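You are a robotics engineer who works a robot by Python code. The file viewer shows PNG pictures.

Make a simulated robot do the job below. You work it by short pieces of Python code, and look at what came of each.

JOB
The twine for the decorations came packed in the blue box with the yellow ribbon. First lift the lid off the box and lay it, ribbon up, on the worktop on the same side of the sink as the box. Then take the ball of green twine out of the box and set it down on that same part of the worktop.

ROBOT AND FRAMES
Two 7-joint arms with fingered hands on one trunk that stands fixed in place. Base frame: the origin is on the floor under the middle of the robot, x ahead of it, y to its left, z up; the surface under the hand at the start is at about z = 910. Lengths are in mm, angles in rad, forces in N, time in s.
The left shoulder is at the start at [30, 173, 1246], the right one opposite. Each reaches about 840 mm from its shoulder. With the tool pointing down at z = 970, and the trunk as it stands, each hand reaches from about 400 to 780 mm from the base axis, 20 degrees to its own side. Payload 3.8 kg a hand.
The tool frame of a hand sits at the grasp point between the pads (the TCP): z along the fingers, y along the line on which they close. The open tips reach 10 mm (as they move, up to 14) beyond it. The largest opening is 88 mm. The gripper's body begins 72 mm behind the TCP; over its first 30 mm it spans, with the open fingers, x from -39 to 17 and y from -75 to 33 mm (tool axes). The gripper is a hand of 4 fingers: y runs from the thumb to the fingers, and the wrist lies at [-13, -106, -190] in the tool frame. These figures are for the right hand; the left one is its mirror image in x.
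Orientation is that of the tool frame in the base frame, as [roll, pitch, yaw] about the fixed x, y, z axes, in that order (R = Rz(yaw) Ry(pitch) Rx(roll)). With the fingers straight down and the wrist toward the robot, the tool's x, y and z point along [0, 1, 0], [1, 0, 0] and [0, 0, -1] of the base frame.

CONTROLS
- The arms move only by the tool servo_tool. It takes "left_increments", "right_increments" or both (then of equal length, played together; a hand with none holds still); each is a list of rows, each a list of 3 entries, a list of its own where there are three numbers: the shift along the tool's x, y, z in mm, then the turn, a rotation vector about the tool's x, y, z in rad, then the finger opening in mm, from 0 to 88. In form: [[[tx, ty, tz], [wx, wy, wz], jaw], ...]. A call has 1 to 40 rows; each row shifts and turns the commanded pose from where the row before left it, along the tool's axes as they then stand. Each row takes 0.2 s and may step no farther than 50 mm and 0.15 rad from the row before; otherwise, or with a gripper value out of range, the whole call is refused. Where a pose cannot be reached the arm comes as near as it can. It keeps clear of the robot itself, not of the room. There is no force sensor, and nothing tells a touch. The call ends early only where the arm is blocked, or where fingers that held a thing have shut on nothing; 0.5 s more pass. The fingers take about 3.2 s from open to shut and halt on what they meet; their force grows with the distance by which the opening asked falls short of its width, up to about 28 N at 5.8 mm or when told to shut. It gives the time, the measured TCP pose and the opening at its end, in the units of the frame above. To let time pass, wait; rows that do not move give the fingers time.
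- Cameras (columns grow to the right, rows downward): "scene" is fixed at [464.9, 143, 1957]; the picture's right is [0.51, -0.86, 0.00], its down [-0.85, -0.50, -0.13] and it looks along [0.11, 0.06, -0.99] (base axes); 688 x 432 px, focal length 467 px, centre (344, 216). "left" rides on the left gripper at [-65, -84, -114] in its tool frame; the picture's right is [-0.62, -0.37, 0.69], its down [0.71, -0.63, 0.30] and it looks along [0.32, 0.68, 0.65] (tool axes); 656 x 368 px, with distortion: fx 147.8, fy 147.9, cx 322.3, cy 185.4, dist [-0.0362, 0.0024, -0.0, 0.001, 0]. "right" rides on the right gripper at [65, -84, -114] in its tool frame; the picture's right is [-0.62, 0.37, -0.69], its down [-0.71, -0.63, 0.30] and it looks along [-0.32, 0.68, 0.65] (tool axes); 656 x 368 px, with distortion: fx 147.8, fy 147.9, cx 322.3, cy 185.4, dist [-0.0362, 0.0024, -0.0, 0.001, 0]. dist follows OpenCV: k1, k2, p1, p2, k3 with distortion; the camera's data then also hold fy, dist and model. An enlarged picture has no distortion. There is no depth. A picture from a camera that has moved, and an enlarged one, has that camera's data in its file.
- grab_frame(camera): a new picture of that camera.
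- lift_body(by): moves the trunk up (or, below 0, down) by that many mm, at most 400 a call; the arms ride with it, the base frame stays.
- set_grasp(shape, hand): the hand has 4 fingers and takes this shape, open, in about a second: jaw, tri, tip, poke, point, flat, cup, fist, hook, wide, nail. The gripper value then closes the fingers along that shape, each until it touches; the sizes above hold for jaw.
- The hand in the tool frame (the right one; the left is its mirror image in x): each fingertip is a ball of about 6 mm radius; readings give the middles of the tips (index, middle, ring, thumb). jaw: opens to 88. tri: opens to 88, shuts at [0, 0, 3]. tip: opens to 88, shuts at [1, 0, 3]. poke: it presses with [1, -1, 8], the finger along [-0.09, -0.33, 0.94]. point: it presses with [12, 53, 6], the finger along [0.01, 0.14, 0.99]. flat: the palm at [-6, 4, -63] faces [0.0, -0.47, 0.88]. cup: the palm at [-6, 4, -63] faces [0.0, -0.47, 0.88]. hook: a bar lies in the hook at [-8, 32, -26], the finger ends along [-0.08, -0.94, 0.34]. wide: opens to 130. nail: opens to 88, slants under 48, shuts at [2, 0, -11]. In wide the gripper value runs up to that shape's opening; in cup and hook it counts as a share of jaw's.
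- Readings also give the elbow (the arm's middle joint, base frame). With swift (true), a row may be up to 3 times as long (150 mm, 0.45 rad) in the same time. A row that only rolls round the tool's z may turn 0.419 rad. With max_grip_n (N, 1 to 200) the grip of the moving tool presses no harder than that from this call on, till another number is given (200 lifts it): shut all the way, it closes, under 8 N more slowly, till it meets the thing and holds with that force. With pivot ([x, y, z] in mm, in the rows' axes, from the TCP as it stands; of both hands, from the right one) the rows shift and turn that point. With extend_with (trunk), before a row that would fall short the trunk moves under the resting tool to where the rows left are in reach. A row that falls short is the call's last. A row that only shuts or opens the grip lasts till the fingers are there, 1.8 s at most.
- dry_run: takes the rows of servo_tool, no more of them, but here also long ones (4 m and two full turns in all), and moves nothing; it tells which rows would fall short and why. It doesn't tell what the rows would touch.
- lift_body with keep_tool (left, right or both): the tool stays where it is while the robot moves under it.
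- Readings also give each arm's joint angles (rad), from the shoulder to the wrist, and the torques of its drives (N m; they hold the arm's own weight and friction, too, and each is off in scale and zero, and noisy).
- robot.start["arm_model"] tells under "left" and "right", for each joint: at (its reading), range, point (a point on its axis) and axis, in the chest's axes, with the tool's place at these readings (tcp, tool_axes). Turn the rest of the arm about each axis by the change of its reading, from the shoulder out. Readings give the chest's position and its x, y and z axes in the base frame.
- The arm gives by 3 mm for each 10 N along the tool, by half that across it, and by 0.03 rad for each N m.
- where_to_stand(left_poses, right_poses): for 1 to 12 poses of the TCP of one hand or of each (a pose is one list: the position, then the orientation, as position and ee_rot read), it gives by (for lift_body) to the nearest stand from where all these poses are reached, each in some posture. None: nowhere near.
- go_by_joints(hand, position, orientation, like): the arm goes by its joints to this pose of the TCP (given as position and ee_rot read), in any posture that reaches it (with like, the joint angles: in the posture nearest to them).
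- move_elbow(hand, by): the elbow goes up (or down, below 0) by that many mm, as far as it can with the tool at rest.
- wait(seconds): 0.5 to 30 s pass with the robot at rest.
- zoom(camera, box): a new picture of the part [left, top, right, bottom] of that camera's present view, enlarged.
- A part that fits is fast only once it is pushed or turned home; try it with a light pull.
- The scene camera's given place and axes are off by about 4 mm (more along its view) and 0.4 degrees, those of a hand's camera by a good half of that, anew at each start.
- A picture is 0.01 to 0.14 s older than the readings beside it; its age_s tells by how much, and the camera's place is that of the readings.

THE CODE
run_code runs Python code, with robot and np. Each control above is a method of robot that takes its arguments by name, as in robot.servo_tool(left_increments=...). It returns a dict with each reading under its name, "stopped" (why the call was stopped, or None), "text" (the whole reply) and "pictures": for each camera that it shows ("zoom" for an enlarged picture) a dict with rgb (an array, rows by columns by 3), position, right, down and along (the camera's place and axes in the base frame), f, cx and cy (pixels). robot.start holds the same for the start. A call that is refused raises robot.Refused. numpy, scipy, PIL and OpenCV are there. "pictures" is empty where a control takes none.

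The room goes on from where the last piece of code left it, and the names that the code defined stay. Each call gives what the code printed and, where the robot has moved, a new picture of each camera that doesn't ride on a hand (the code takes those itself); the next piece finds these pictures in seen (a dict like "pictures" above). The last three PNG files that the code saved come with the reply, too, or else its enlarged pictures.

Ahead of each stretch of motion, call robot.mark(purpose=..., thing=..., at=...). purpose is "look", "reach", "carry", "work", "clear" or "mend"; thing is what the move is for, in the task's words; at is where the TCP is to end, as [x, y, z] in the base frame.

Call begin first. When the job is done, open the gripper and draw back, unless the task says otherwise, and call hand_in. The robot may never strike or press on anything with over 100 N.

Request:
begin()

```text
The code runs in /workdir/runs/start0.
clock: 0.0
left_position: [408.4, 390.7, 1154.5]
left_ee_rot: [-3.141, -0.001, 1.572]
left_grip_width: 87.8
left_shape: jaw
left_fingertips: [[-4.8, 49.6, 1.7], [9.2, 49.8, 3.5], [22.8, 50.1, 0.0], [-0.5, -49.8, 0.9]]
left_joint angles: [0.353, 0.096, -0.248, 2.108, 0.538, 0.258, -1.182]
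left_joint torques: [-2.16, -7.48, 0.54, -4.62, 0.19, -0.09, 0.03]
left_elbow: [90.4, 310.6, 1532.3]
right_position: [607.0, -35.0, 1169.4]
right_ee_rot: [3.141, 0.001, 1.571]
right_grip_width: 87.5
right_shape: jaw
right_fingertips: [[4.3, 48.8, 1.1], [-8.4, 51.0, 2.4], [-22.8, 49.3, -0.5], [0.1, -50.6, 1.4]]
right_joint angles: [-0.792, 0.859, -0.752, 1.511, 0.094, 0.386, 0.202]
right_joint torques: [-4.57, -12.51, -0.89, -4.36, 0.13, -0.53, -0.01]
right_elbow: [229.1, -79.4, 1482.6]
trunk travel left (down, up): [-252.0, 338.0]
chest position: [0.1, -0.7, 1245.2]
chest axes: [[1.0, 0.0, -0.0003], [0.0, 1.0, -0.0001], [0.0003, 0.0001, 1.0]]
at 0 s; pictures: scene
```

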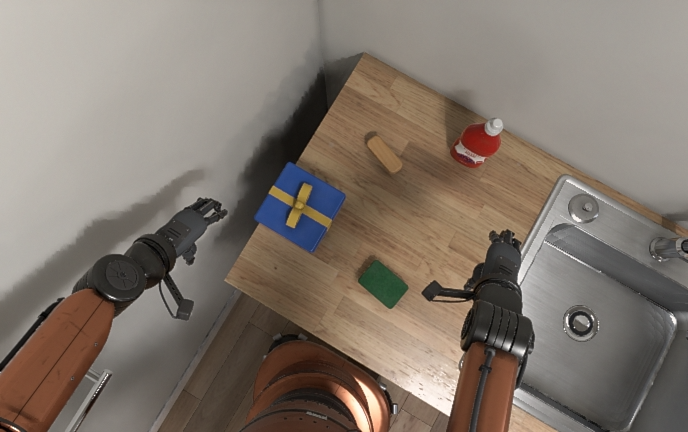

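```python
from PIL import Image
print(robot.start.keys())
for k,v in robot.start['pictures'].items():
    print(k,{a:b for a,b in v.items() if a!='rgb'})
print(robot.start['arm_model'])
z=robot.zoom(camera='scene',box=[240,150,360,265])
print(z['text'])
Z=z['pictures']['zoom']
print({a:b for a,b in Z.items() if a!='rgb'},Z['rgb'].shape)
Image.fromarray(Z['rgb']).save('z.png')
for c in ['left','right']:
    r=robot.grab_frame(camera=c)
    p=r['pictures'][c]
    print({a:b for a,b in p.items() if a!='rgb'})
    Image.fromarray(p['rgb']).resize((1312,736)).save(c+'.png')
```

```text
dict_keys(['stopped', 'text', 'clock', 'left_position', 'left_ee_rot', 'left_grip_width', 'left_shape', 'left_fingertips', 'left_joint angles', 'left_joint torques', 'left_elbow', 'right_position', 'right_ee_rot', 'right_grip_width', 'right_shape', 'right_fingertips', 'right_joint angles', 'right_joint torques', 'right_elbow', 'trunk travel left (down, up)', 'chest position', 'chest axes', 'pictures', 'arm_model'])
scene {'position': array([ 464.9,  143. , 1957. ]), 'right': array([ 0.5083, -0.8612,  0.    ]), 'down': array([-0.8544, -0.5043, -0.1253]), 'along': array([ 0.1079,  0.0637, -0.9921]), 'f': 467.0, 'cx': 344.0, 'cy': 216.0, 'age_s': 0.069}
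right {'position': array([ 522.5,   28.9, 1281.7]), 'right': array([ 0.3685, -0.6194,  0.6933]), 'down': array([-0.6299, -0.7148, -0.3037]), 'along': array([ 0.6837, -0.3248, -0.6536]), 'f': 147.8, 'cx': 322.3, 'cy': 185.4, 'fy': 147.9, 'dist': array([-0.0362,  0.0024, -0.    ,  0.001 ,  0.    ]), 'model': 'radial', 'age_s': 0.095}
left {'position': array([ 324.8,  323.4, 1267.3]), 'right': array([-0.3687, -0.6203, -0.6924]), 'down': array([-0.6312,  0.7139, -0.3034]), 'along': array([ 0.6824,  0.3251, -0.6547]), 'f': 147.8, 'cx': 322.3, 'cy': 185.4, 'fy': 147.9, 'dist': array([-0.0362,  0.0024, -0.    ,  0.001 ,  0.    ]), 'model': 'radial', 'age_s': 0.071}
{'left': {'at': [0.35203, 0.09617, -0.24819, 2.10818, 0.53686, 0.25848, -1.18124], 'range': [[-2.25147, 2.25147], [-1.46608, 2.05949], [-2.56563, 2.56563], [0.03491, 2.56563], [-2.86234, 2.86234], [-2.00713, 2.00713], [-3.00197, 3.00197]], 'point': [[29.7, 119.1, -148.3], [29.7, 173.3, 0.3], [38.4, 209.3, 89.6], [87.8, 311.0, 288.2], [168.3, 353.9, 243.3], [301.7, 401.7, 98.9], [343.8, 401.8, 43.0]], 'axis': [[-0.0002, 0.3428, 0.9394], [-0.3447, 0.8818, -0.3219], [-0.0899, -0.3723, -0.9238], [-0.5636, 0.7837, -0.261], [-0.6594, -0.2366, 0.7136], [-0.7388, 0.3798, -0.5568], [-0.6019, -0.0001, 0.7986]], 'slides': [False, False, False, False, False, False, False], 'tcp': [407.6, 389.2, -90.9], 'tool_axes': [[0.0, 1.0, 0.0001], [1.0, 0.0, 0.0002], [0.0002, 0.0001, -1.0]]}, 'right': {'at': [-0.79273, 0.85783, -0.75171, 1.5118, 0.09477, 0.38502, 0.20193], 'range': [[-2.25147, 2.25147], [-1.46608, 2.05949], [-2.56563, 2.56563], [0.03491, 2.56563], [-2.86234, 2.86234], [-2.00713, 2.00713], [-3.00197, 3.00197]], 'point': [[29.7, -119.4, -148.3], [29.7, -173.6, 0.2], [81.0, -146.3, 77.6], [230.0, -80.7, 237.8], [328.2, -63.6,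 218.0], [500.6, -48.4, 113.1], [542.7, -48.4, 57.2]], 'axis': [[0.0002, 0.343, -0.9393], [-0.7123, 0.6593, 0.2406], [0.5308, 0.2818, 0.7993], [-0.2067, 0.9577, -0.2003], [0.8518, 0.0754, -0.5184], [-0.1602, 0.9797, -0.1207], [0.6021, 0.0001, -0.7985]], 'slides': [False, False, False, False, False, False, False], 'tcp': [606.5, -35.8, -76.7], 'tool_axes': [[0.0, 1.0, 0.0001], [1.0, 0.0, 0.0003], [0.0003, 0.0001, -1.0]]}}
3.76 times; it has an f, cx and cy of its own
{'position': array([ 464.9,  143. , 1957. ]), 'right': array([ 0.5083, -0.8612,  0.    ]), 'down': array([-0.8544, -0.5043, -0.1253]), 'along': array([ 0.1079,  0.0637, -0.9921]), 'f': 1754.2, 'cx': 509.3, 'cy': 247.9, 'age_s': 0.069} (432, 688, 3)
{'position': array([ 324.8,  323.4, 1267.3]), 'right': array([-0.3687, -0.6203, -0.6924]), 'down': array([-0.6312,  0.7139, -0.3034]), 'along': array([ 0.6824,  0.3251, -0.6547]), 'f': 147.8, 'cx': 322.3, 'cy': 185.4, 'fy': 147.9, 'dist': array([-0.0362,  0.0024, -0.    ,  0.001 ,  0.    ]), 'model': 'radial', 'age_s': 0.071}
{'position': array([ 522.5,   28.9, 1281.7]), 'right': array([ 0.3685, -0.6194,  0.6933]), 'down': array([-0.6299, -0.7148, -0.3037]), 'along': array([ 0.6837, -0.3248, -0.6536]), 'f': 147.8, 'cx': 322.3, 'cy': 185.4, 'fy': 147.9, 'dist': array([-0.0362,  0.0024, -0.    ,  0.001 ,  0.    ]), 'model': 'radial', 'age_s': 0.095}
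at 0 s; pictures: z.png, left.png, right.png
```

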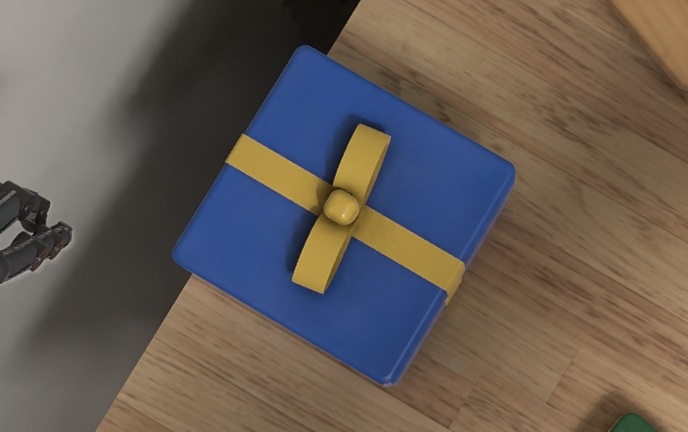

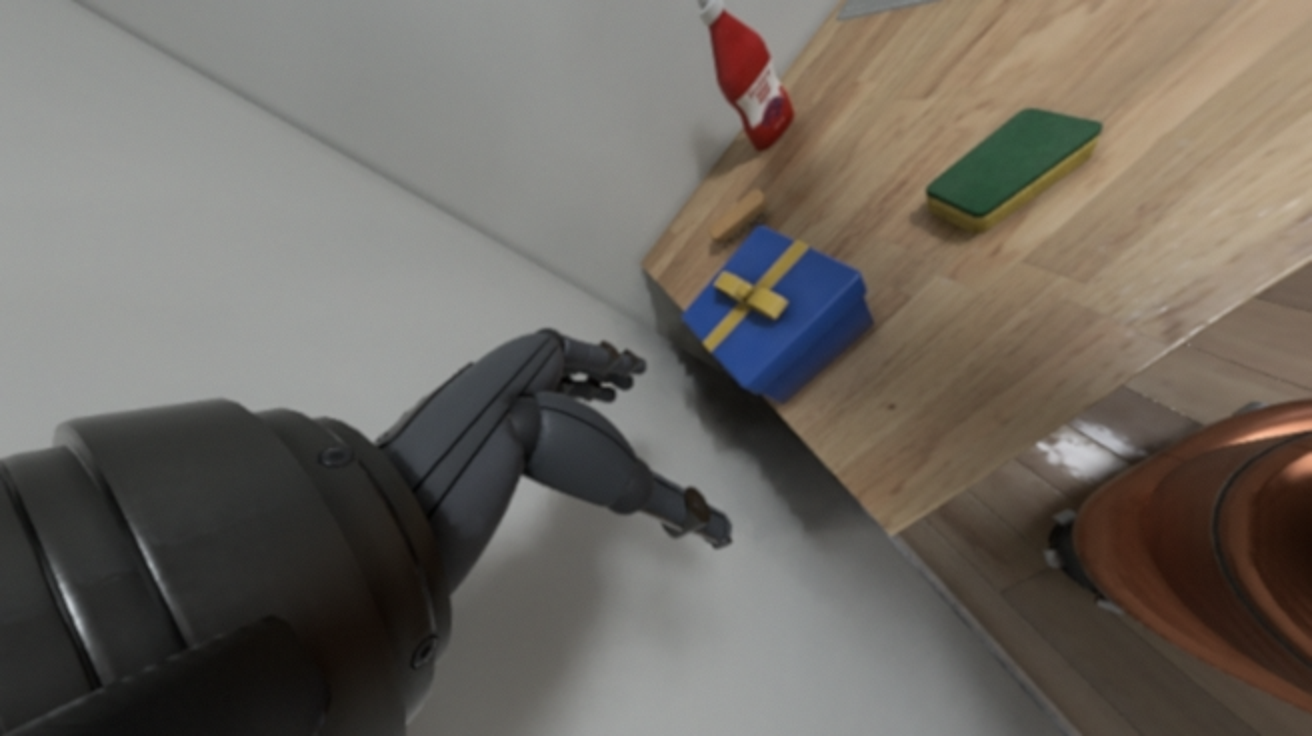

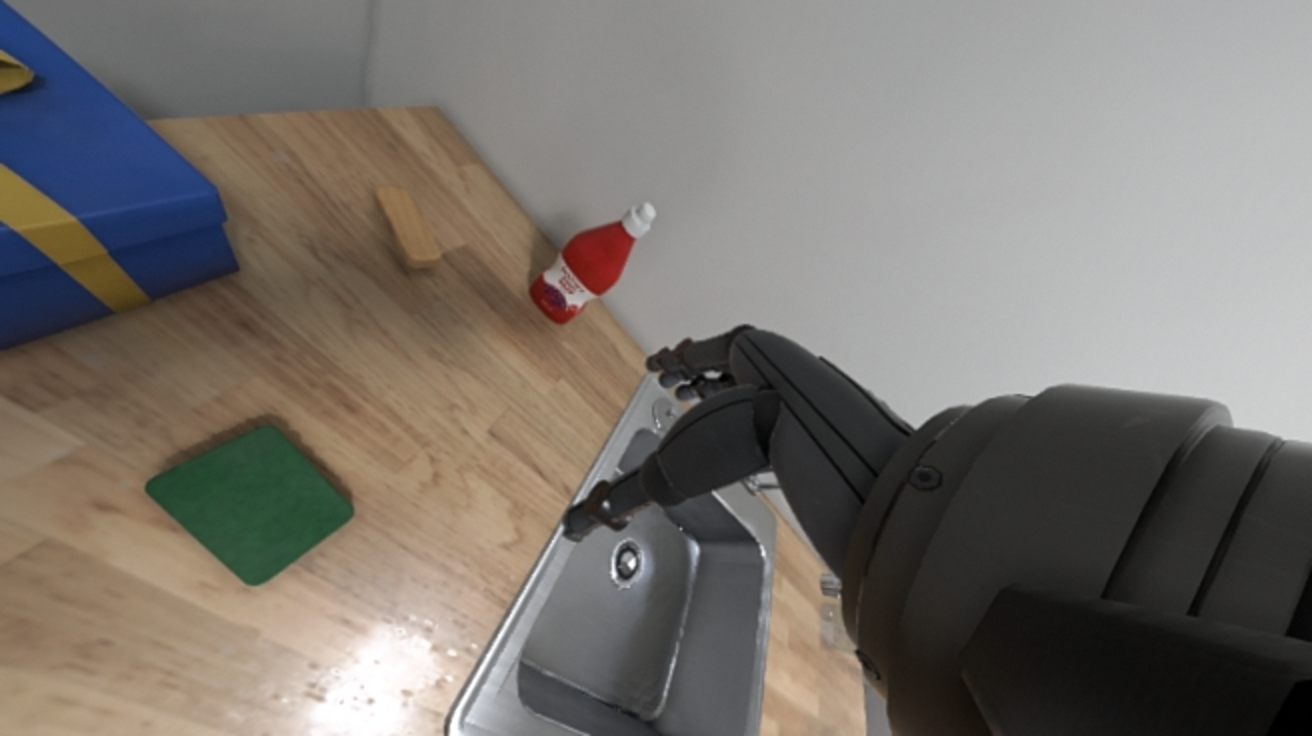

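```python
import cv2
from scipy.spatial.transform import Rotation as Rot
def ray(p,u,v):
    if 'dist' in p:
        K=np.array([[p['f'],0,p['cx']],[0,p['fy'],p['cy']],[0,0,1]])
        x,y=cv2.undistortPointsIter(np.array([[[u,v]]],float),K,np.array(p['dist']),None,None,(3,100,1e-9))[0,0]
    else:
        x=(u-p['cx'])/p['f'];y=(v-p['cy'])/p.get('fy',p['f'])
    d=p['along']+x*p['right']+y*p['down']
    return np.array(p['position']),d/np.linalg.norm(d)
def onz(p,u,v,z):
    o,d=ray(p,u,v);return o+d*(z-o[2])/d[2]
def tri(*obs):
    A=np.zeros((3,3));b=np.zeros(3);rs=[]
    for p,u,v in obs:
        o,d=ray(p,u,v);M=np.eye(3)-np.outer(d,d);A+=M;b+=M@o;rs.append((o,M))
    X=np.linalg.solve(A,b)
    return X.round(1),[round(float(np.linalg.norm(M@(X-o))),1) for o,M in rs]
def proj(p,X):
    d=np.array(X,float)-p['position'];z=d@p['along'];x=d@p['right']/z;y=d@p['down']/z
    if 'dist' in p:
        k1,k2,p1,p2,k3=p['dist'];r2=x*x+y*y;s=1+k1*r2+k2*r2**2+k3*r2**3
        x,y=x*s+2*p1*x*y+p2*(r2+2*x*x),y*s+p1*(r2+2*y*y)+2*p2*x*y
    return np.array([p['cx']+p['f']*x,p['cy']+p.get('fy',p['f'])*y])
def zoom(cam,box,name,s=1):
    r=robot.zoom(camera=cam,box=box);p=r['pictures']['zoom']
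    im=Image.fromarray(p['rgb'])
    if s!=1: im=im.resize((im.width*s,im.height*s),Image.BICUBIC)
    im.save(name);print(name,p['rgb'].shape,{a:b for a,b in p.items() if a!='rgb'});return p
ZS=zoom('scene',[245,155,355,255],'zs.png',2)
ZL=zoom('left',[335,105,445,205],'zl.png',2)
ZR=zoom('right',[0,0,200,180],'zr.png',2)
```

```text
zs.png (432, 688, 3) {'position': array([ 464.9,  143. , 1957. ]), 'right': array([ 0.5083, -0.8612,  0.    ]), 'down': array([-0.8544, -0.5043, -0.1253]), 'along': array([ 0.1079,  0.0637, -0.9921]), 'f': 2017.3, 'cx': 534.1, 'cy': 263.5, 'age_s': 0.069}
zl.png (373, 656, 3) {'position': array([ 324.8,  323.4, 1267.3]), 'right': array([-0.3687, -0.6203, -0.6924]), 'down': array([-0.6312,  0.7139, -0.3034]), 'along': array([ 0.6824,  0.3251, -0.6547]), 'f': 534.0, 'cx': 75.8, 'cy': 300.3, 'age_s': 0.071}
zr.png (373, 656, 3) {'position': array([ 522.5,   28.9, 1281.7]), 'right': array([ 0.3685, -0.6194,  0.6933]), 'down': array([-0.6299, -0.7148, -0.3037]), 'along': array([ 0.6837, -0.3248, -0.6536]), 'f': 263.0, 'cx': 685.2, 'cy': 382.8, 'age_s': 0.095}
at 0 s; pictures: zs.png, zl.png, zr.png
```

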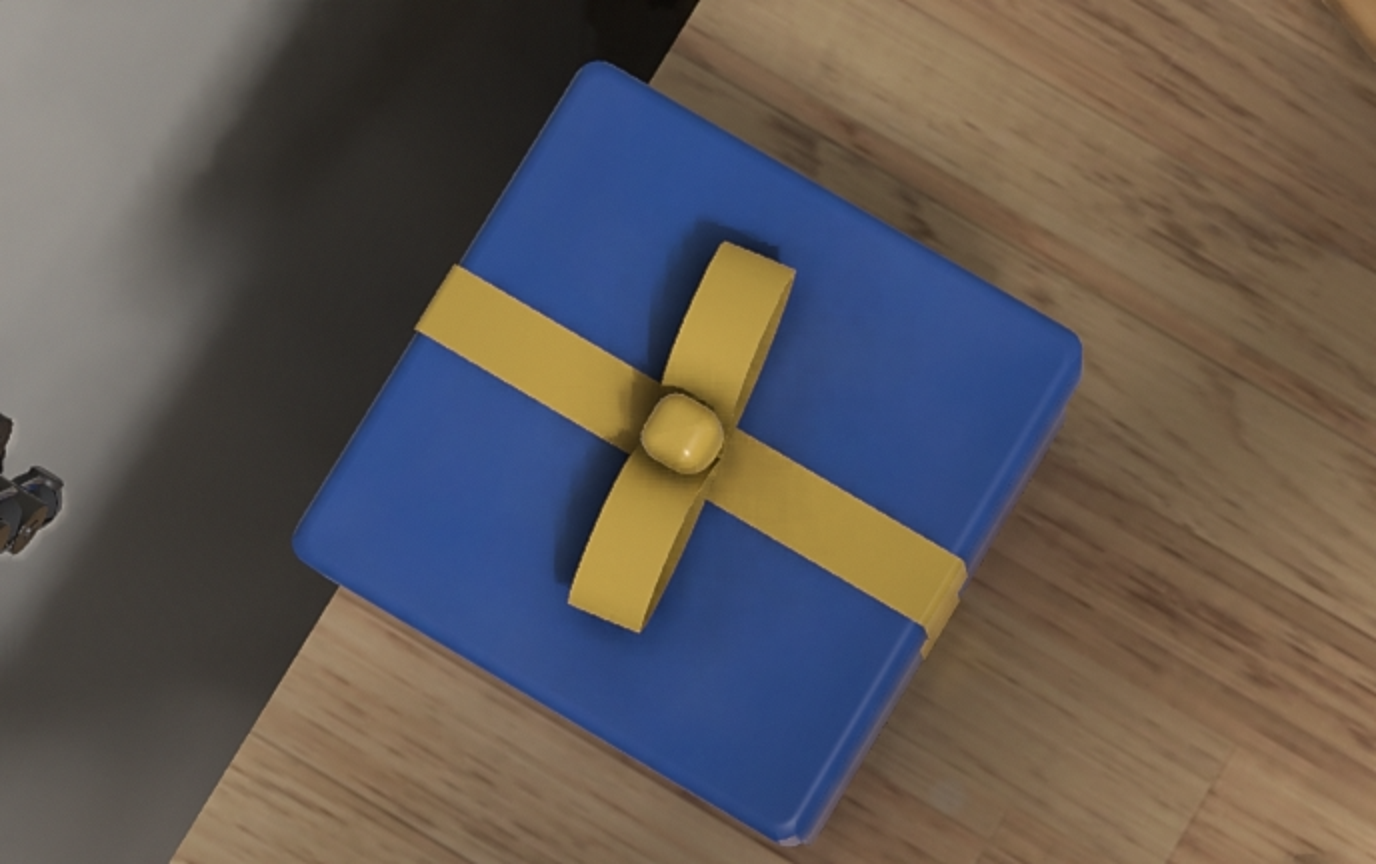

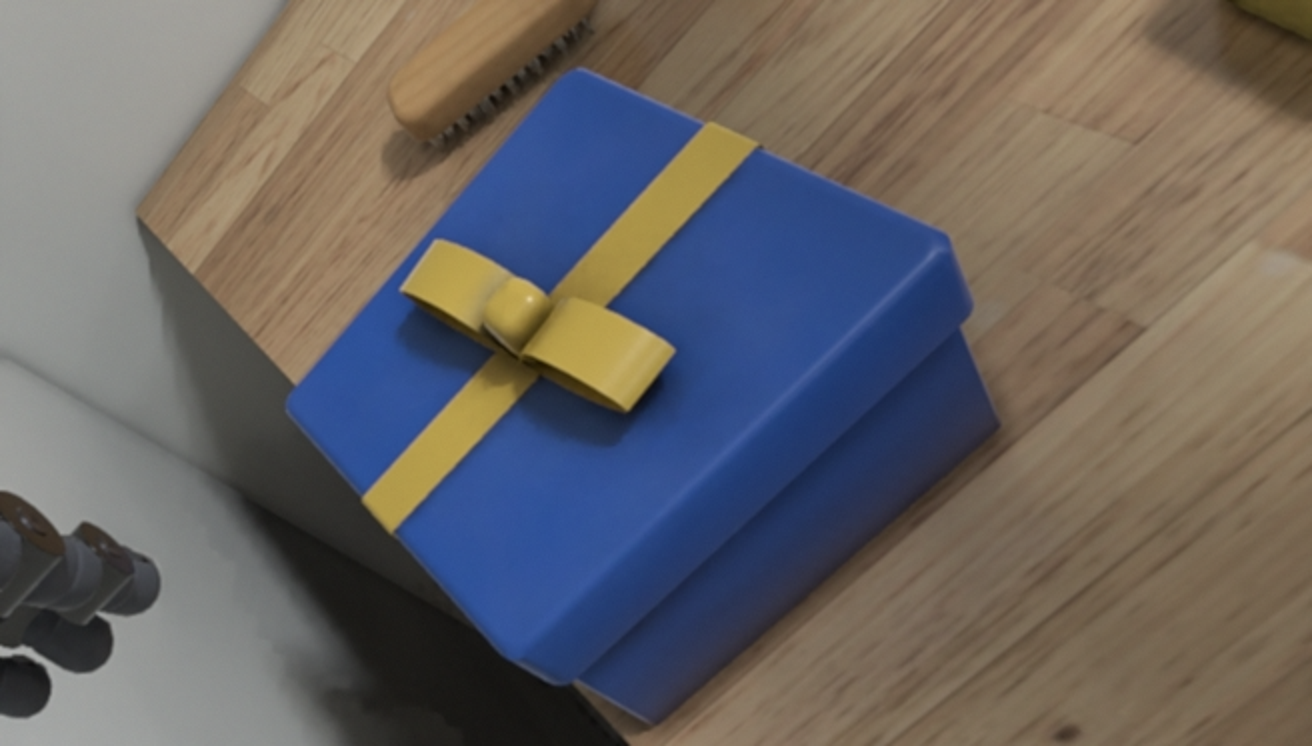

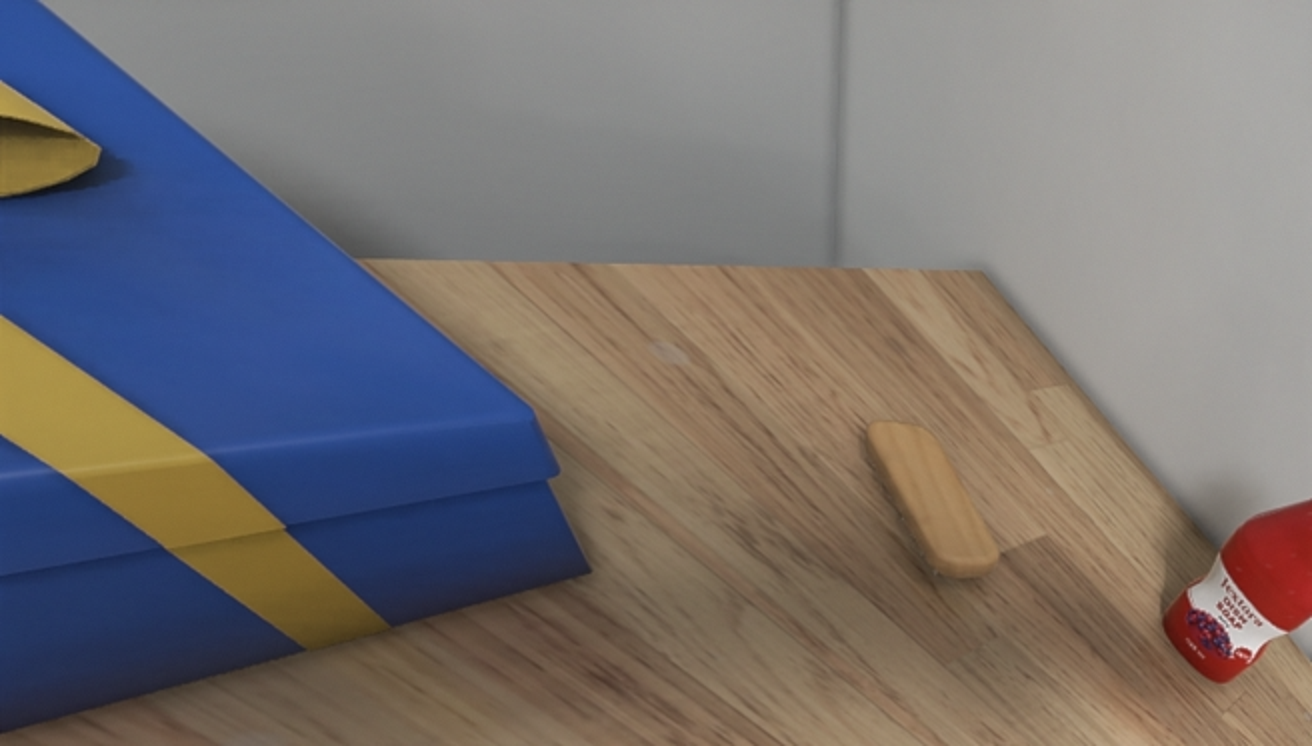

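```python
def T(s=None,l=None,r=None):
    o=[]
    if s:o.append((ZS,s[0]/2,s[1]/2))
    if l:o.append((ZL,l[0]/2,l[1]/2))
    if r:o.append((ZR,r[0]/2,r[1]/2))
    return tri(*o)
print('rib left far',T((456,265),(362,499)))
print('rib left near',T((416,328),(391,533)))
print('rib right far',T((964,563),(711,122),(207,456)))
print('rib right near',T((924,625),(760,146),(62,470)))
print('bow far left',T((723,241),(401,290)))
print('bow far right',T((796,270),(437,239),(100,150)))
print('bow near left',T((569,602),(626,412)))
print('bow near right',T((640,632),(676,350)))
print('knot',T((682,433),(517,312)))
print('corner far left',T((594,58),(284,407)))
print('corner far right',T((1080,338),(577,66),(531,410)))
print('corner near right',T((790,838),(945,240)))
print('corner near left',T((290,547),(512,660)))
print('counter far corner',tri((ZL,138/2,216/2),(ZR,985/2,270/2),(robot.start['pictures']['scene'],364.5,52)))
for u,v in [(653,724),(1000,426)]: print('box bottom',onz(ZL,u/2,v/2,910))
for u,v in [(591,572),(390,626),(305,650)]: print('box bottom R',onz(ZR,u/2,v/2,910))
S=robot.start['pictures']['scene']
for n,(u,v,z) in dict(c1=(225,280,910),c2=(364.5,52,910),edge=(450,425,910),sink1=(562,175,910),sink2=(520,255,910),sp1=(376,259,935),sp2=(408,287,935),sp3=(392,309,935),sp4=(358,281,935),br1=(370,135,940),br2=(398,171,940),bottle=(468,153,910)).items():
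    print(n,onz(S,u,v,z).round())
```

```text
rib left far (array([ 548. ,  364.9, 1012.1]), [3.7, 3.7])
rib left near (array([ 530.3,  365.1, 1012.2]), [3.7, 3.7])
rib right far (array([ 551.8,  225.8, 1008.3]), [6.2, 3.5, 3.8])
rib right near (array([ 534.2,  226.4, 1008. ]), [6.1, 3.2, 4.1])
bow far left (array([ 584.4,  310.9, 1023.5]), [3.5, 3.5])
bow far right (array([ 589.7,  292.7, 1021.8]), [4.6, 3.3, 2.6])
bow near left (array([ 493.8,  298.6, 1020.7]), [4.4, 4.4])
bow near right (array([ 496.4,  280.4, 1020.3]), [4.1, 4.1])
knot (array([ 540.8,  295.7, 1024.7]), [4.0, 4.0])
corner far left (array([ 608.6,  364.4, 1007.2]), [4.1, 4.1])
corner far right (array([ 610.9,  228. , 1007.8]), [4.0, 2.4, 3.8])
corner near right (array([ 474.5,  227. , 1005. ]), [4.9, 4.9])
corner near left (array([ 470.6,  363.1, 1013.3]), [3.9, 3.9])
counter far corner (array([945.7, 371. , 906. ]), [4.7, 6.2, 4.3])
box bottom [478.43922299 364.37192845 910.        ]
box bottom [477.20059147 235.44110808 910.        ]
box bottom R [610.03299324 231.69366017 910.        ]
box bottom R [555.18887681 232.04363486 910.        ]
box bottom R [536.64031774 231.79635424 910.        ]
c1 [321. 365. 910.]
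c2 [940. 367. 910.]
edge [ 306. -214.  910.]
sink1 [ 913. -171.  910.]
sink2 [ 703. -173.  910.]
sp1 [530. 100. 935.]
sp2 [513.  11. 935.]
sp3 [455.  17. 935.]
sp4 [469. 110. 935.]
br1 [763. 251. 940.]
br2 [723. 156. 940.]
bottle [849.  39. 910.]
at 0 s; pictures: none, as the robot has not moved
```

```python
from scipy.optimize import least_squares
obs={
'rlf':((456,265),(362,499),None),'rln':((416,328),(391,533),None),
'rrf':((964,563),(711,122),(207,456)),'rrn':((924,625),(760,146),(62,470)),
'bfl':((723,241),(401,290),None),'bfr':((796,270),(437,239),(100,150)),
'bnl':((569,602),(626,412),None),'bnr':((640,632),(676,350),None),'knot':((682,433),(517,312),None)}
O=[]
names=list(obs)
for i,n in enumerate(names):
    for c,(p,uv) in enumerate(zip((ZS,ZL,ZR),obs[n])):
        if uv:O.append((i,c,p,np.array(uv)/2))
names.append('cfar');i=len(names)-1
O+=[(i,1,ZL,np.array([69,108.])),(i,2,ZR,np.array([492.5,135])),(i,0,S,np.array([364.5,52]))]
def adj(p,e):
    q=dict(p);R=Rot.from_rotvec(e[3:]).as_matrix()
    q['position']=p['position']+e[:3]
    for k in('right','down','along'):q[k]=R@p[k]
    return q
X0=np.array([tri(*[(p,*uv) for j,c,p,uv in O if j==i])[0] for i in range(len(names))])
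sig=np.array([[4,4,6,.007,.007,.007],[2.3]*3+[.004]*3,[2.3]*3+[.004]*3])
def res(v):
    E=v[:18].reshape(3,6)*sig;X=v[18:].reshape(-1,3)
    r=[v[:18]]
    for i,c,p,uv in O:r.append((proj(adj(p,E[c]),X[i])-uv)/1.0)
    r.append([(X[-1,2]-910)/3])
    return np.concatenate(r)
s=least_squares(res,np.r_[np.zeros(18),X0.ravel()])
E=s.x[:18].reshape(3,6)*sig;print(E.round(4),s.cost)
for n,x in zip(names,s.x[18:].reshape(-1,3)):print(n,x.round(1))
ES=E[0]
def Rof(e):return Rot.from_euler('xyz',e).as_matrix()
def down(yaw):return Rof([np.pi,0,yaw])
for yaw in(np.pi+0.135,np.pi,2.8):
    print(yaw,down(yaw)[:,1],robot.where_to_stand(right_poses=[[541,296,1020,np.pi,0,yaw],[541,296,1100,np.pi,0,yaw],[650,-20,950,np.pi,0,yaw]])['text'])
print(robot.where_to_stand(left_poses=[[541,296,1020,np.pi,0,.135],[541,296,1100,np.pi,0,.135],[650,-20,950,np.pi,0,.135]])['text'])
W=zoom('scene',[330,90,590,340],'w.png',2)
```

```text
[[ 7.9090e-01  1.9996e+00 -4.9801e+00  6.4000e-03 -4.2000e-03 -5.7000e-03]
 [ 1.7270e-01 -3.2690e-01  9.7910e-01 -1.8000e-03 -4.5000e-03 -6.0000e-04]
 [-4.3420e-01 -3.3420e-01  1.2759e+00  2.0000e-03  2.9000e-03  2.7000e-03]] 11.027103271350303
rlf [ 553.7  368.3 1010.3]
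rln [ 535.9  368.7 1009.9]
rrf [ 553.1  228.2 1010.3]
rrn [ 535.4  228.8 1010.3]
bfl [ 588.6  313.6 1024.5]
bfr [ 591.5  295.2 1022.9]
bnl [ 497.9  301.6 1021.3]
bnr [ 500.   283.4 1021.9]
knot [ 544.7  298.5 1025.8]
cfar [948.5 373.3 907.4]
3.276592653589793 [-1.34590311e-01  9.90901331e-01  1.22464680e-16] by: None
3.141592653589793 [1.2246468e-16 1.0000000e+00 1.2246468e-16] by: None
2.8 [3.34988150e-01 9.42222341e-01 1.22464680e-16] by: None
by: None
w.png (432, 688, 3) {'position': array([ 464.9,  143. , 1957. ]), 'right': array([ 0.5083, -0.8612,  0.    ]), 'down': array([-0.8544, -0.5043, -0.1253]), 'along': array([ 0.1079,  0.0637, -0.9921]), 'f': 806.9, 'cx': 143.6, 'cy': 217.7, 'age_s': 0.069}
at 0 s; pictures: scene, w.png
```

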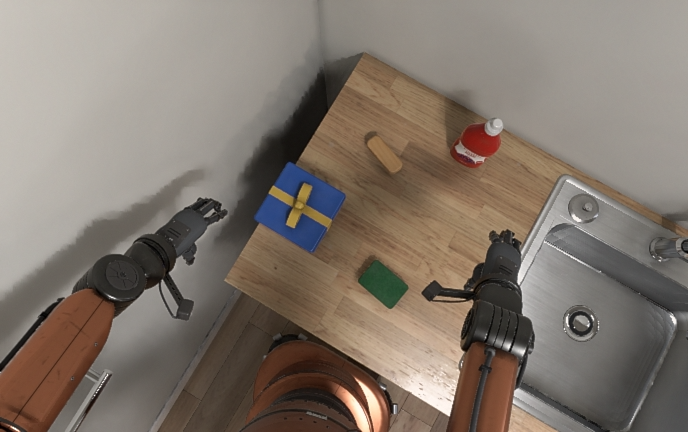

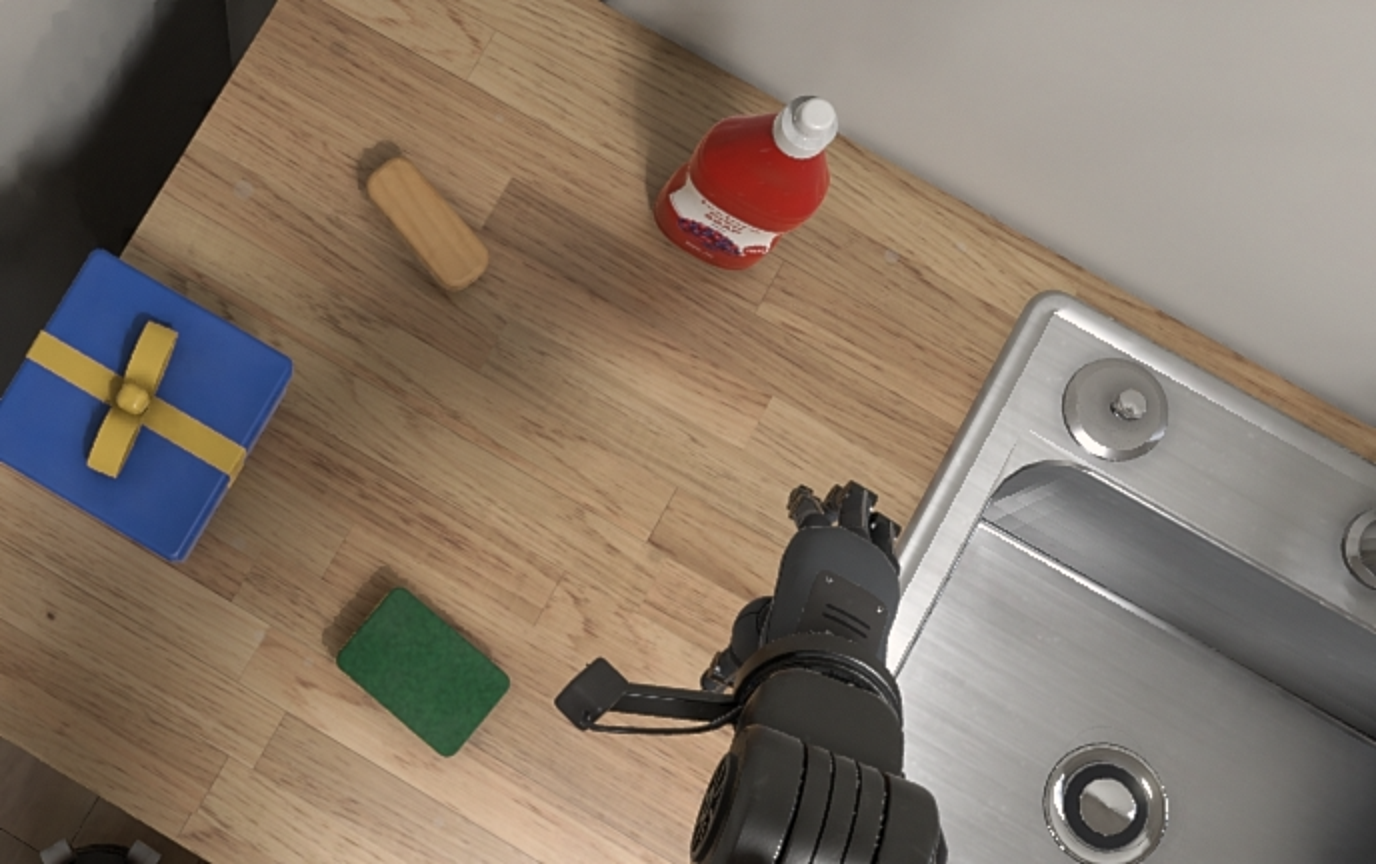

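```python
def wts(hand,P,yaw,R=None):
    e=[np.pi,0,yaw] if R is None else list(Rot.from_matrix(R).as_euler('xyz'))
    return robot.where_to_stand(**{hand+'_poses':[list(map(float,P))+e]})['text']
for yaw in (3.27,2.8,2.4,2.0,1.57):
    print('R',yaw,[wts('right',P,yaw) for P in ([545,298,1022],[545,298,1090],[650,-20,950],[545,298,950])])
for yaw in (0.135,0.5,1,1.57,2.2,3.27):
    print('L',yaw,[wts('left',P,yaw) for P in ([545,298,1022],[545,298,1090],[650,-20,950],[635,70,950],[545,298,950])])
```

```text
R 3.27 ['by: None', 'by: None', 'by: None', 'by: None']
R 2.8 ['by: None', 'by: None', 'by: None', 'by: None']
R 2.4 ['by: None', 'by: None', 'by: -100.0', 'by: None']
R 2.0 ['by: None', 'by: None', 'by: -100.0', 'by: None']
R 1.57 ['by: None', 'by: None', 'by: -100.0', 'by: None']
L 0.135 ['by: 0.0', 'by: 0.0', 'by: None', 'by: None', 'by: -100.0']
L 0.5 ['by: 0.0', 'by: 0.0', 'by: -100.0', 'by: -100.0', 'by: -100.0']
L 1 ['by: 0.0', 'by: 0.0', 'by: 0.0', 'by: -100.0', 'by: 0.0']
L 1.57 ['by: 0.0', 'by: 0.0', 'by: 100.0', 'by: -100.0', 'by: 0.0']
L 2.2 ['by: 0.0', 'by: 0.0', 'by: None', 'by: 0.0', 'by: 0.0']
L 3.27 ['by: 0.0', 'by: 0.0', 'by: None', 'by: None', 'by: -100.0']
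at 0 s; pictures: scene
```

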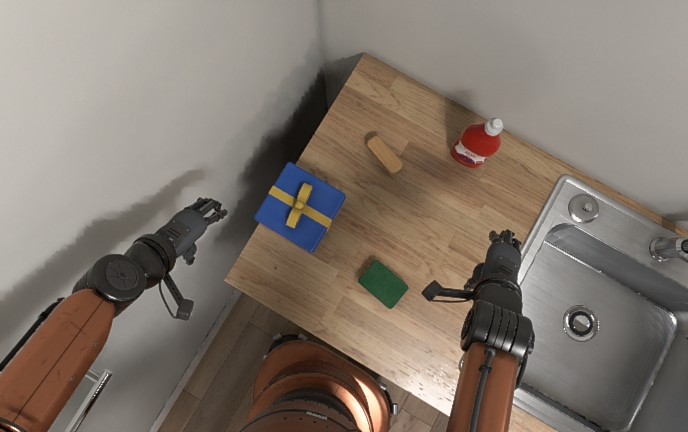

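```python
SA=adj(S,ES)
def onx(p,u,v,x):
    o,d=ray(p,u,v);return o+d*(x-o[0])/d[0]
L0=robot.start['pictures']['left']
print('corner R',onx(ZR,838/2,20/2,950),onx(ZR,834/2,260/2,950))
print('corner L',onx(L0,75/2,0,950),onx(L0,600/2,292/2,950))
print('corner S',onx(SA,319,10,950),onx(SA,324,68,950))
print('floor',onz(SA,238,297,0),onz(SA,165,422,0))
AM=robot.start['arm_model']
def fk(q,hand='left',chest=np.array([0.1,-0.7,1245.2])):
    m=AM[hand];R=np.eye(3);t=np.zeros(3);pts=[]
    for i in range(7):
        p=np.array(m['point'][i]);a=np.array(m['axis'][i]);a/=np.linalg.norm(a)
        pts.append(R@p+t+chest)
        Ri=Rot.from_rotvec(a*(q[i]-m['at'][i])).as_matrix()
        t=R@(p-Ri@p)+t;R=R@Ri
    return R@np.array(m['tcp'])+t+chest,R@np.array(m['tool_axes']).T,np.array(pts)
def ik(P,R,q0,hand='left',dz=0):
    m=AM[hand];lo,hi=np.array(m['range']).T;ch=np.array([0.1,-0.7,1245.2+dz])
    def f(q):
        p,r,_=fk(q,hand,ch)
        return np.r_[p-P,300*Rot.from_matrix(r@R.T).as_rotvec(),2*(q-q0)]
    s=least_squares(f,np.clip(q0,lo+.011,hi-.011),bounds=(lo+.01,hi-.01))
    return s.x,np.linalg.norm(s.fun[:6]),fk(s.x,hand,ch)[2]
def rows_to(P0,R0,way,step=40,rstep=0.13):
    rows=[];P=np.array(P0,float);R=R0
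    for P1,R1,j in way:
        P1=np.array(P1,float);w=Rot.from_matrix(R.T@R1).as_rotvec()
        n=max(1,int(np.ceil(max(np.linalg.norm(P1-P)/step,np.linalg.norm(w)/rstep))))
        d=(P1-P)/n
        for k in range(n):
            rows.append([(R.T@d).tolist(),(w/n).tolist(),float(j)]);R=R@Rot.from_rotvec(w/n).as_matrix()
        P=P1
    return rows
P0=np.array(robot.start['left_position']);R0=Rof(robot.start['left_ee_rot'])
for yg,Pp,yp in((0.135,[635,60,945],1.0),(0.135,[640,20,945],1.0),(3.27,[635,60,945],2.0),(1.70,[635,60,945],1.1)):
    way=[([545,298,1090],down(yg),45),([545,298,1022],down(yg),45),([545,298,1080],down(yg),45),(Pp[:2]+[1050],down(yp),45),(Pp,down(yp),45)]
    print(yg,Pp,robot.dry_run(left_increments=rows_to(P0,R0,way,100,.3))['text'])
    q=np.array(AM['left']['at'])
    for P,R,j in way:
        q,e,pts=ik(np.array(P),R,q);print('  ',q.round(2),round(e,1),pts[3].round(),pts[5].round())
```

```text
corner R [950.         496.09740712 953.20814945] [950.         494.09586411 781.51261457]
corner L [ 950.         498.0902267 1613.2655682] [950.         480.69884432 944.27133205]
corner S [950.         495.66710814 977.29194704] [950.         498.29180072 683.65930339]
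floor [176.04913761 489.85030712   0.        ] [-387.89592266  481.39531985    0.        ]
0.135 [635, 60, 945] every row is in reach
left fingertips at the last pose, as now bent (base frame): [[673.0, 27.0, 943.0], [681.0, 39.0, 942.0], [689.0, 50.0, 945.0], [592.0, 85.0, 944.0]]
   [ 0.38  0.84  0.01  1.11  0.31  1.24 -1.94] 0.1 [ 274.  330. 1389.] [ 543.  405. 1280.]
   [ 0.43  0.95  0.01  1.11  0.32  1.14 -2.01] 0.0 [ 288.  336. 1354.] [ 543.  405. 1212.]
   [ 0.39  0.85  0.01  1.11  0.31  1.22 -1.95] 0.0 [ 276.  331. 1385.] [ 543.  405. 1270.]
   [-0.27  0.98 -0.32  1.37  0.68  0.34 -1.1 ] 0.0 [ 309.  164. 1410.] [ 553.  128. 1240.]
   [-0.07  1.18 -0.11  1.3   0.67  0.17 -1.24] 0.0 [ 340.  186. 1338.] [ 553.  128. 1135.]
0.135 [640, 20, 945] every row is in reach
left fingertips at the last pose, as now bent (base frame): [[678.0, -13.0, 943.0], [686.0, -1.0, 942.0], [694.0, 10.0, 945.0], [597.0, 45.0, 944.0]]
   [ 0.38  0.84  0.01  1.11  0.31  1.24 -1.94] 0.1 [ 274.  330. 1389.] [ 543.  405. 1280.]
   [ 0.43  0.95  0.01  1.11  0.32  1.14 -2.01] 0.0 [ 288.  336. 1354.] [ 543.  405. 1212.]
   [ 0.39  0.85  0.01  1.11  0.31  1.22 -1.95] 0.0 [ 276.  331. 1385.] [ 543.  405. 1270.]
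   [-0.36  1.04 -0.36  1.31  0.68  0.35 -1.  ] 0.0 [ 310.  133. 1403.] [ 558.   88. 1240.]
   [-0.18  1.23 -0.17  1.24  0.68  0.18 -1.14] 0.0 [ 342.  151. 1333.] [ 558.   88. 1135.]
3.27 [635, 60, 945] left hand would fall short: row 12, 13, 14 (row 12: the arm would meet the other arm; short by 34.0 mm and 0.157 rad; another posture of the arm reaches the last pose; with extend_with the robot looks for a place from which the rows are in reach)
left fingertips at the last pose, as now bent (base frame): [[681.0, 74.0, 943.0], [676.0, 87.0, 942.0], [670.0, 100.0, 945.0], [589.0, 37.0, 944.0]]
   [ 0.05  0.82  0.07  1.41  2.04 -1.31 -0.89] 0.1 [ 290.  250. 1424.] [ 546.  191. 1280.]
   [ 0.08  0.94  0.04  1.41  2.   -1.22 -0.8 ] 0.0 [ 311.  248. 1389.] [ 546.  191. 1212.]
   [ 0.06  0.84  0.06  1.42  2.04 -1.3  -0.88] 0.0 [ 293.  250. 1419.] [ 546.  191. 1270.]
   [-0.13  1.03  0.21  1.38  1.66 -0.83 -1.48] 0.0 [ 320.  176. 1390.] [ 534.   27. 1240.]
   [-0.11  1.24  0.13  1.31  1.49 -0.73 -1.29] 0.0 [ 344.  159. 1326.] [ 534.   27. 1135.]
1.7 [635, 60, 945] every row is in reach
left fingertips at the last pose, as now bent (base frame): [[676.0, 31.0, 943.0], [683.0, 43.0, 942.0], [689.0, 56.0, 945.0], [590.0, 81.0, 944.0]]
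   [ 0.35  0.52  0.12  1.86  1.65 -0.24 -2.  ] 0.2 [ 210.  319. 1472.] [ 438.  297. 1280.]
   [ 0.56  0.69  0.34  1.86  1.11 -0.35 -1.58] 0.1 [ 231.  357. 1420.] [ 438.  297. 1212.]
   [ 0.57  0.57  0.4   1.86  1.49 -0.36 -1.93] 0.1 [ 206.  350. 1452.] [ 438.  297. 1270.]
   [ 0.31  1.06  0.67  1.41  1.77 -0.54 -2.67] 0.1 [ 318.  282. 1346.] [ 546.  119. 1240.]
   [ 0.3   1.25  0.55  1.34  1.54 -0.39 -2.51] 0.0 [ 337.  269. 1287.] [ 546.  119. 1135.]
at 0 s; pictures: scene
```

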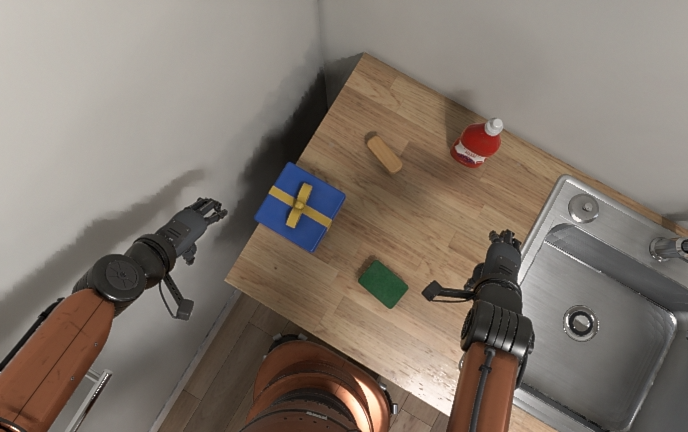

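```python
state={'r':robot.start}
def show(r):
    state['r']=r
    print('stopped',r['stopped'],'t',r['clock'])
    for k in('left_position','left_ee_rot','left_grip_width','left_fingertips','left_joint angles','left_joint torques','left_elbow','chest position'):print(' ',k,r.get(k))
def poses_rows(P,R,poses):
    rows=[]
    for P1,R1,j in poses:
        P1=np.array(P1,float)
        rows.append([(R.T@(P1-P)).tolist(),Rot.from_matrix(R.T@R1).as_rotvec().tolist(),float(j)]);P,R=P1,R1
    return rows
def cur():
    r=state['r'];return np.array(r['left_position'],float),Rof(r['left_ee_rot'])
def ss(t):return t*t*(3-2*t)
YG=0.128
goal=np.array([544.5,298,1062]);poses=[];N=16
for k in range(1,N+1):
    s_=ss(k/N);yaw=1.572+(YG-1.572)*s_
    P=P0+(goal-P0)*s_
    P[1]=P0[1]+(goal[1]-P0[1])*(1-(1-s_)**2)
    poses.append((P,down(yaw),88+(46-88)*min(1,k/12)))
print([round((P+R@np.array([13,-106,-190]))[1]) for P,R,j in poses])
print(robot.dry_run(left_increments=poses_rows(P0,R0,poses))['text'])
robot.mark(purpose='reach',thing='lid of the blue box (by its bow)',at=[544.5,298,1023])
show(robot.set_grasp(shape='tri',hand='left'))
show(robot.servo_tool(left_increments=poses_rows(*cur(),poses)))
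L1=robot.grab_frame(camera='left')['pictures']['left'];Image.fromarray(L1['rgb']).resize((1312,736)).save('l.png')
u,v=proj(L1,[544.5,298,1030])
ZL1=zoom('left',[int(u-70),int(v-50),int(u+70),int(v+50)],'zl.png',2)
ZS1=zoom('scene',[245,155,355,255],'zs.png',2)
```

```text
[403, 402, 401, 400, 400, 400, 400, 401, 402, 403, 404, 404, 405, 405, 405, 405]
every row is in reach
left fingertips at the last pose, as now bent (base frame): [[545.0, 247.0, 1060.0], [559.0, 248.0, 1059.0], [573.0, 250.0, 1062.0], [538.0, 346.0, 1061.0]]
stopped None t 0.9
  left_position [408.3, 390.7, 1154.4]
  left_ee_rot [-3.141, -0.001, 1.572]
  left_grip_width 86.4
  left_fingertips [[-6.7, 49.2, 1.6], [7.3, 50.8, 3.0], [20.4, -7.3, -41.8], [-0.5, -49.8, 0.9]]
  left_joint angles [0.353, 0.096, -0.248, 2.108, 0.538, 0.258, -1.182]
  left_joint torques [-2.16, -7.59, 0.36, -4.77, 0.2, -0.08, 0.03]
  left_elbow [90.4, 310.6, 1532.3]
  chest position [0.1, -0.8, 1245.2]
stopped None t 4.4
  left_position [543.4, 297.4, 1061.2]
  left_ee_rot [-3.14, -0.002, 0.124]
  left_grip_width 45.2
  left_fingertips [[-7.3, 29.0, 2.1], [6.5, 28.9, 4.2], [20.7, -6.0, -45.6], [0.0, -30.6, 1.7]]
  left_joint angles [0.414, 0.876, 0.033, 1.133, 0.291, 1.187, -1.97]
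  left_joint torques [-4.2, -13.78, 0.91, -4.41, 0.44, 0.33, -0.02]
  left_elbow [276.5, 337.6, 1378.6]
  chest position [0.1, -0.8, 1245.2]
zl.png (373, 656, 3) {'position': array([ 469.3,  370.6, 1175.1]), 'right': array([-0.6598,  0.2887, -0.6937]), 'down': array([ 0.6303,  0.7153, -0.3018]), 'along': array([ 0.4091, -0.6364, -0.654 ]), 'f': 538.9, 'cx': 231.2, 'cy': 60.4, 'age_s': 0.075}
zs.png (432, 688, 3) {'position': array([ 464.9,  143. , 1957. ]), 'right': array([ 0.5083, -0.8612,  0.    ]), 'down': array([-0.8544, -0.5043, -0.1253]), 'along': array([ 0.1079,  0.0637, -0.9921]), 'f': 2017.3, 'cx': 534.1, 'cy': 263.5, 'age_s': 0.073}
at 4 s; pictures: scene, l.png, zl.png, zs.png
```

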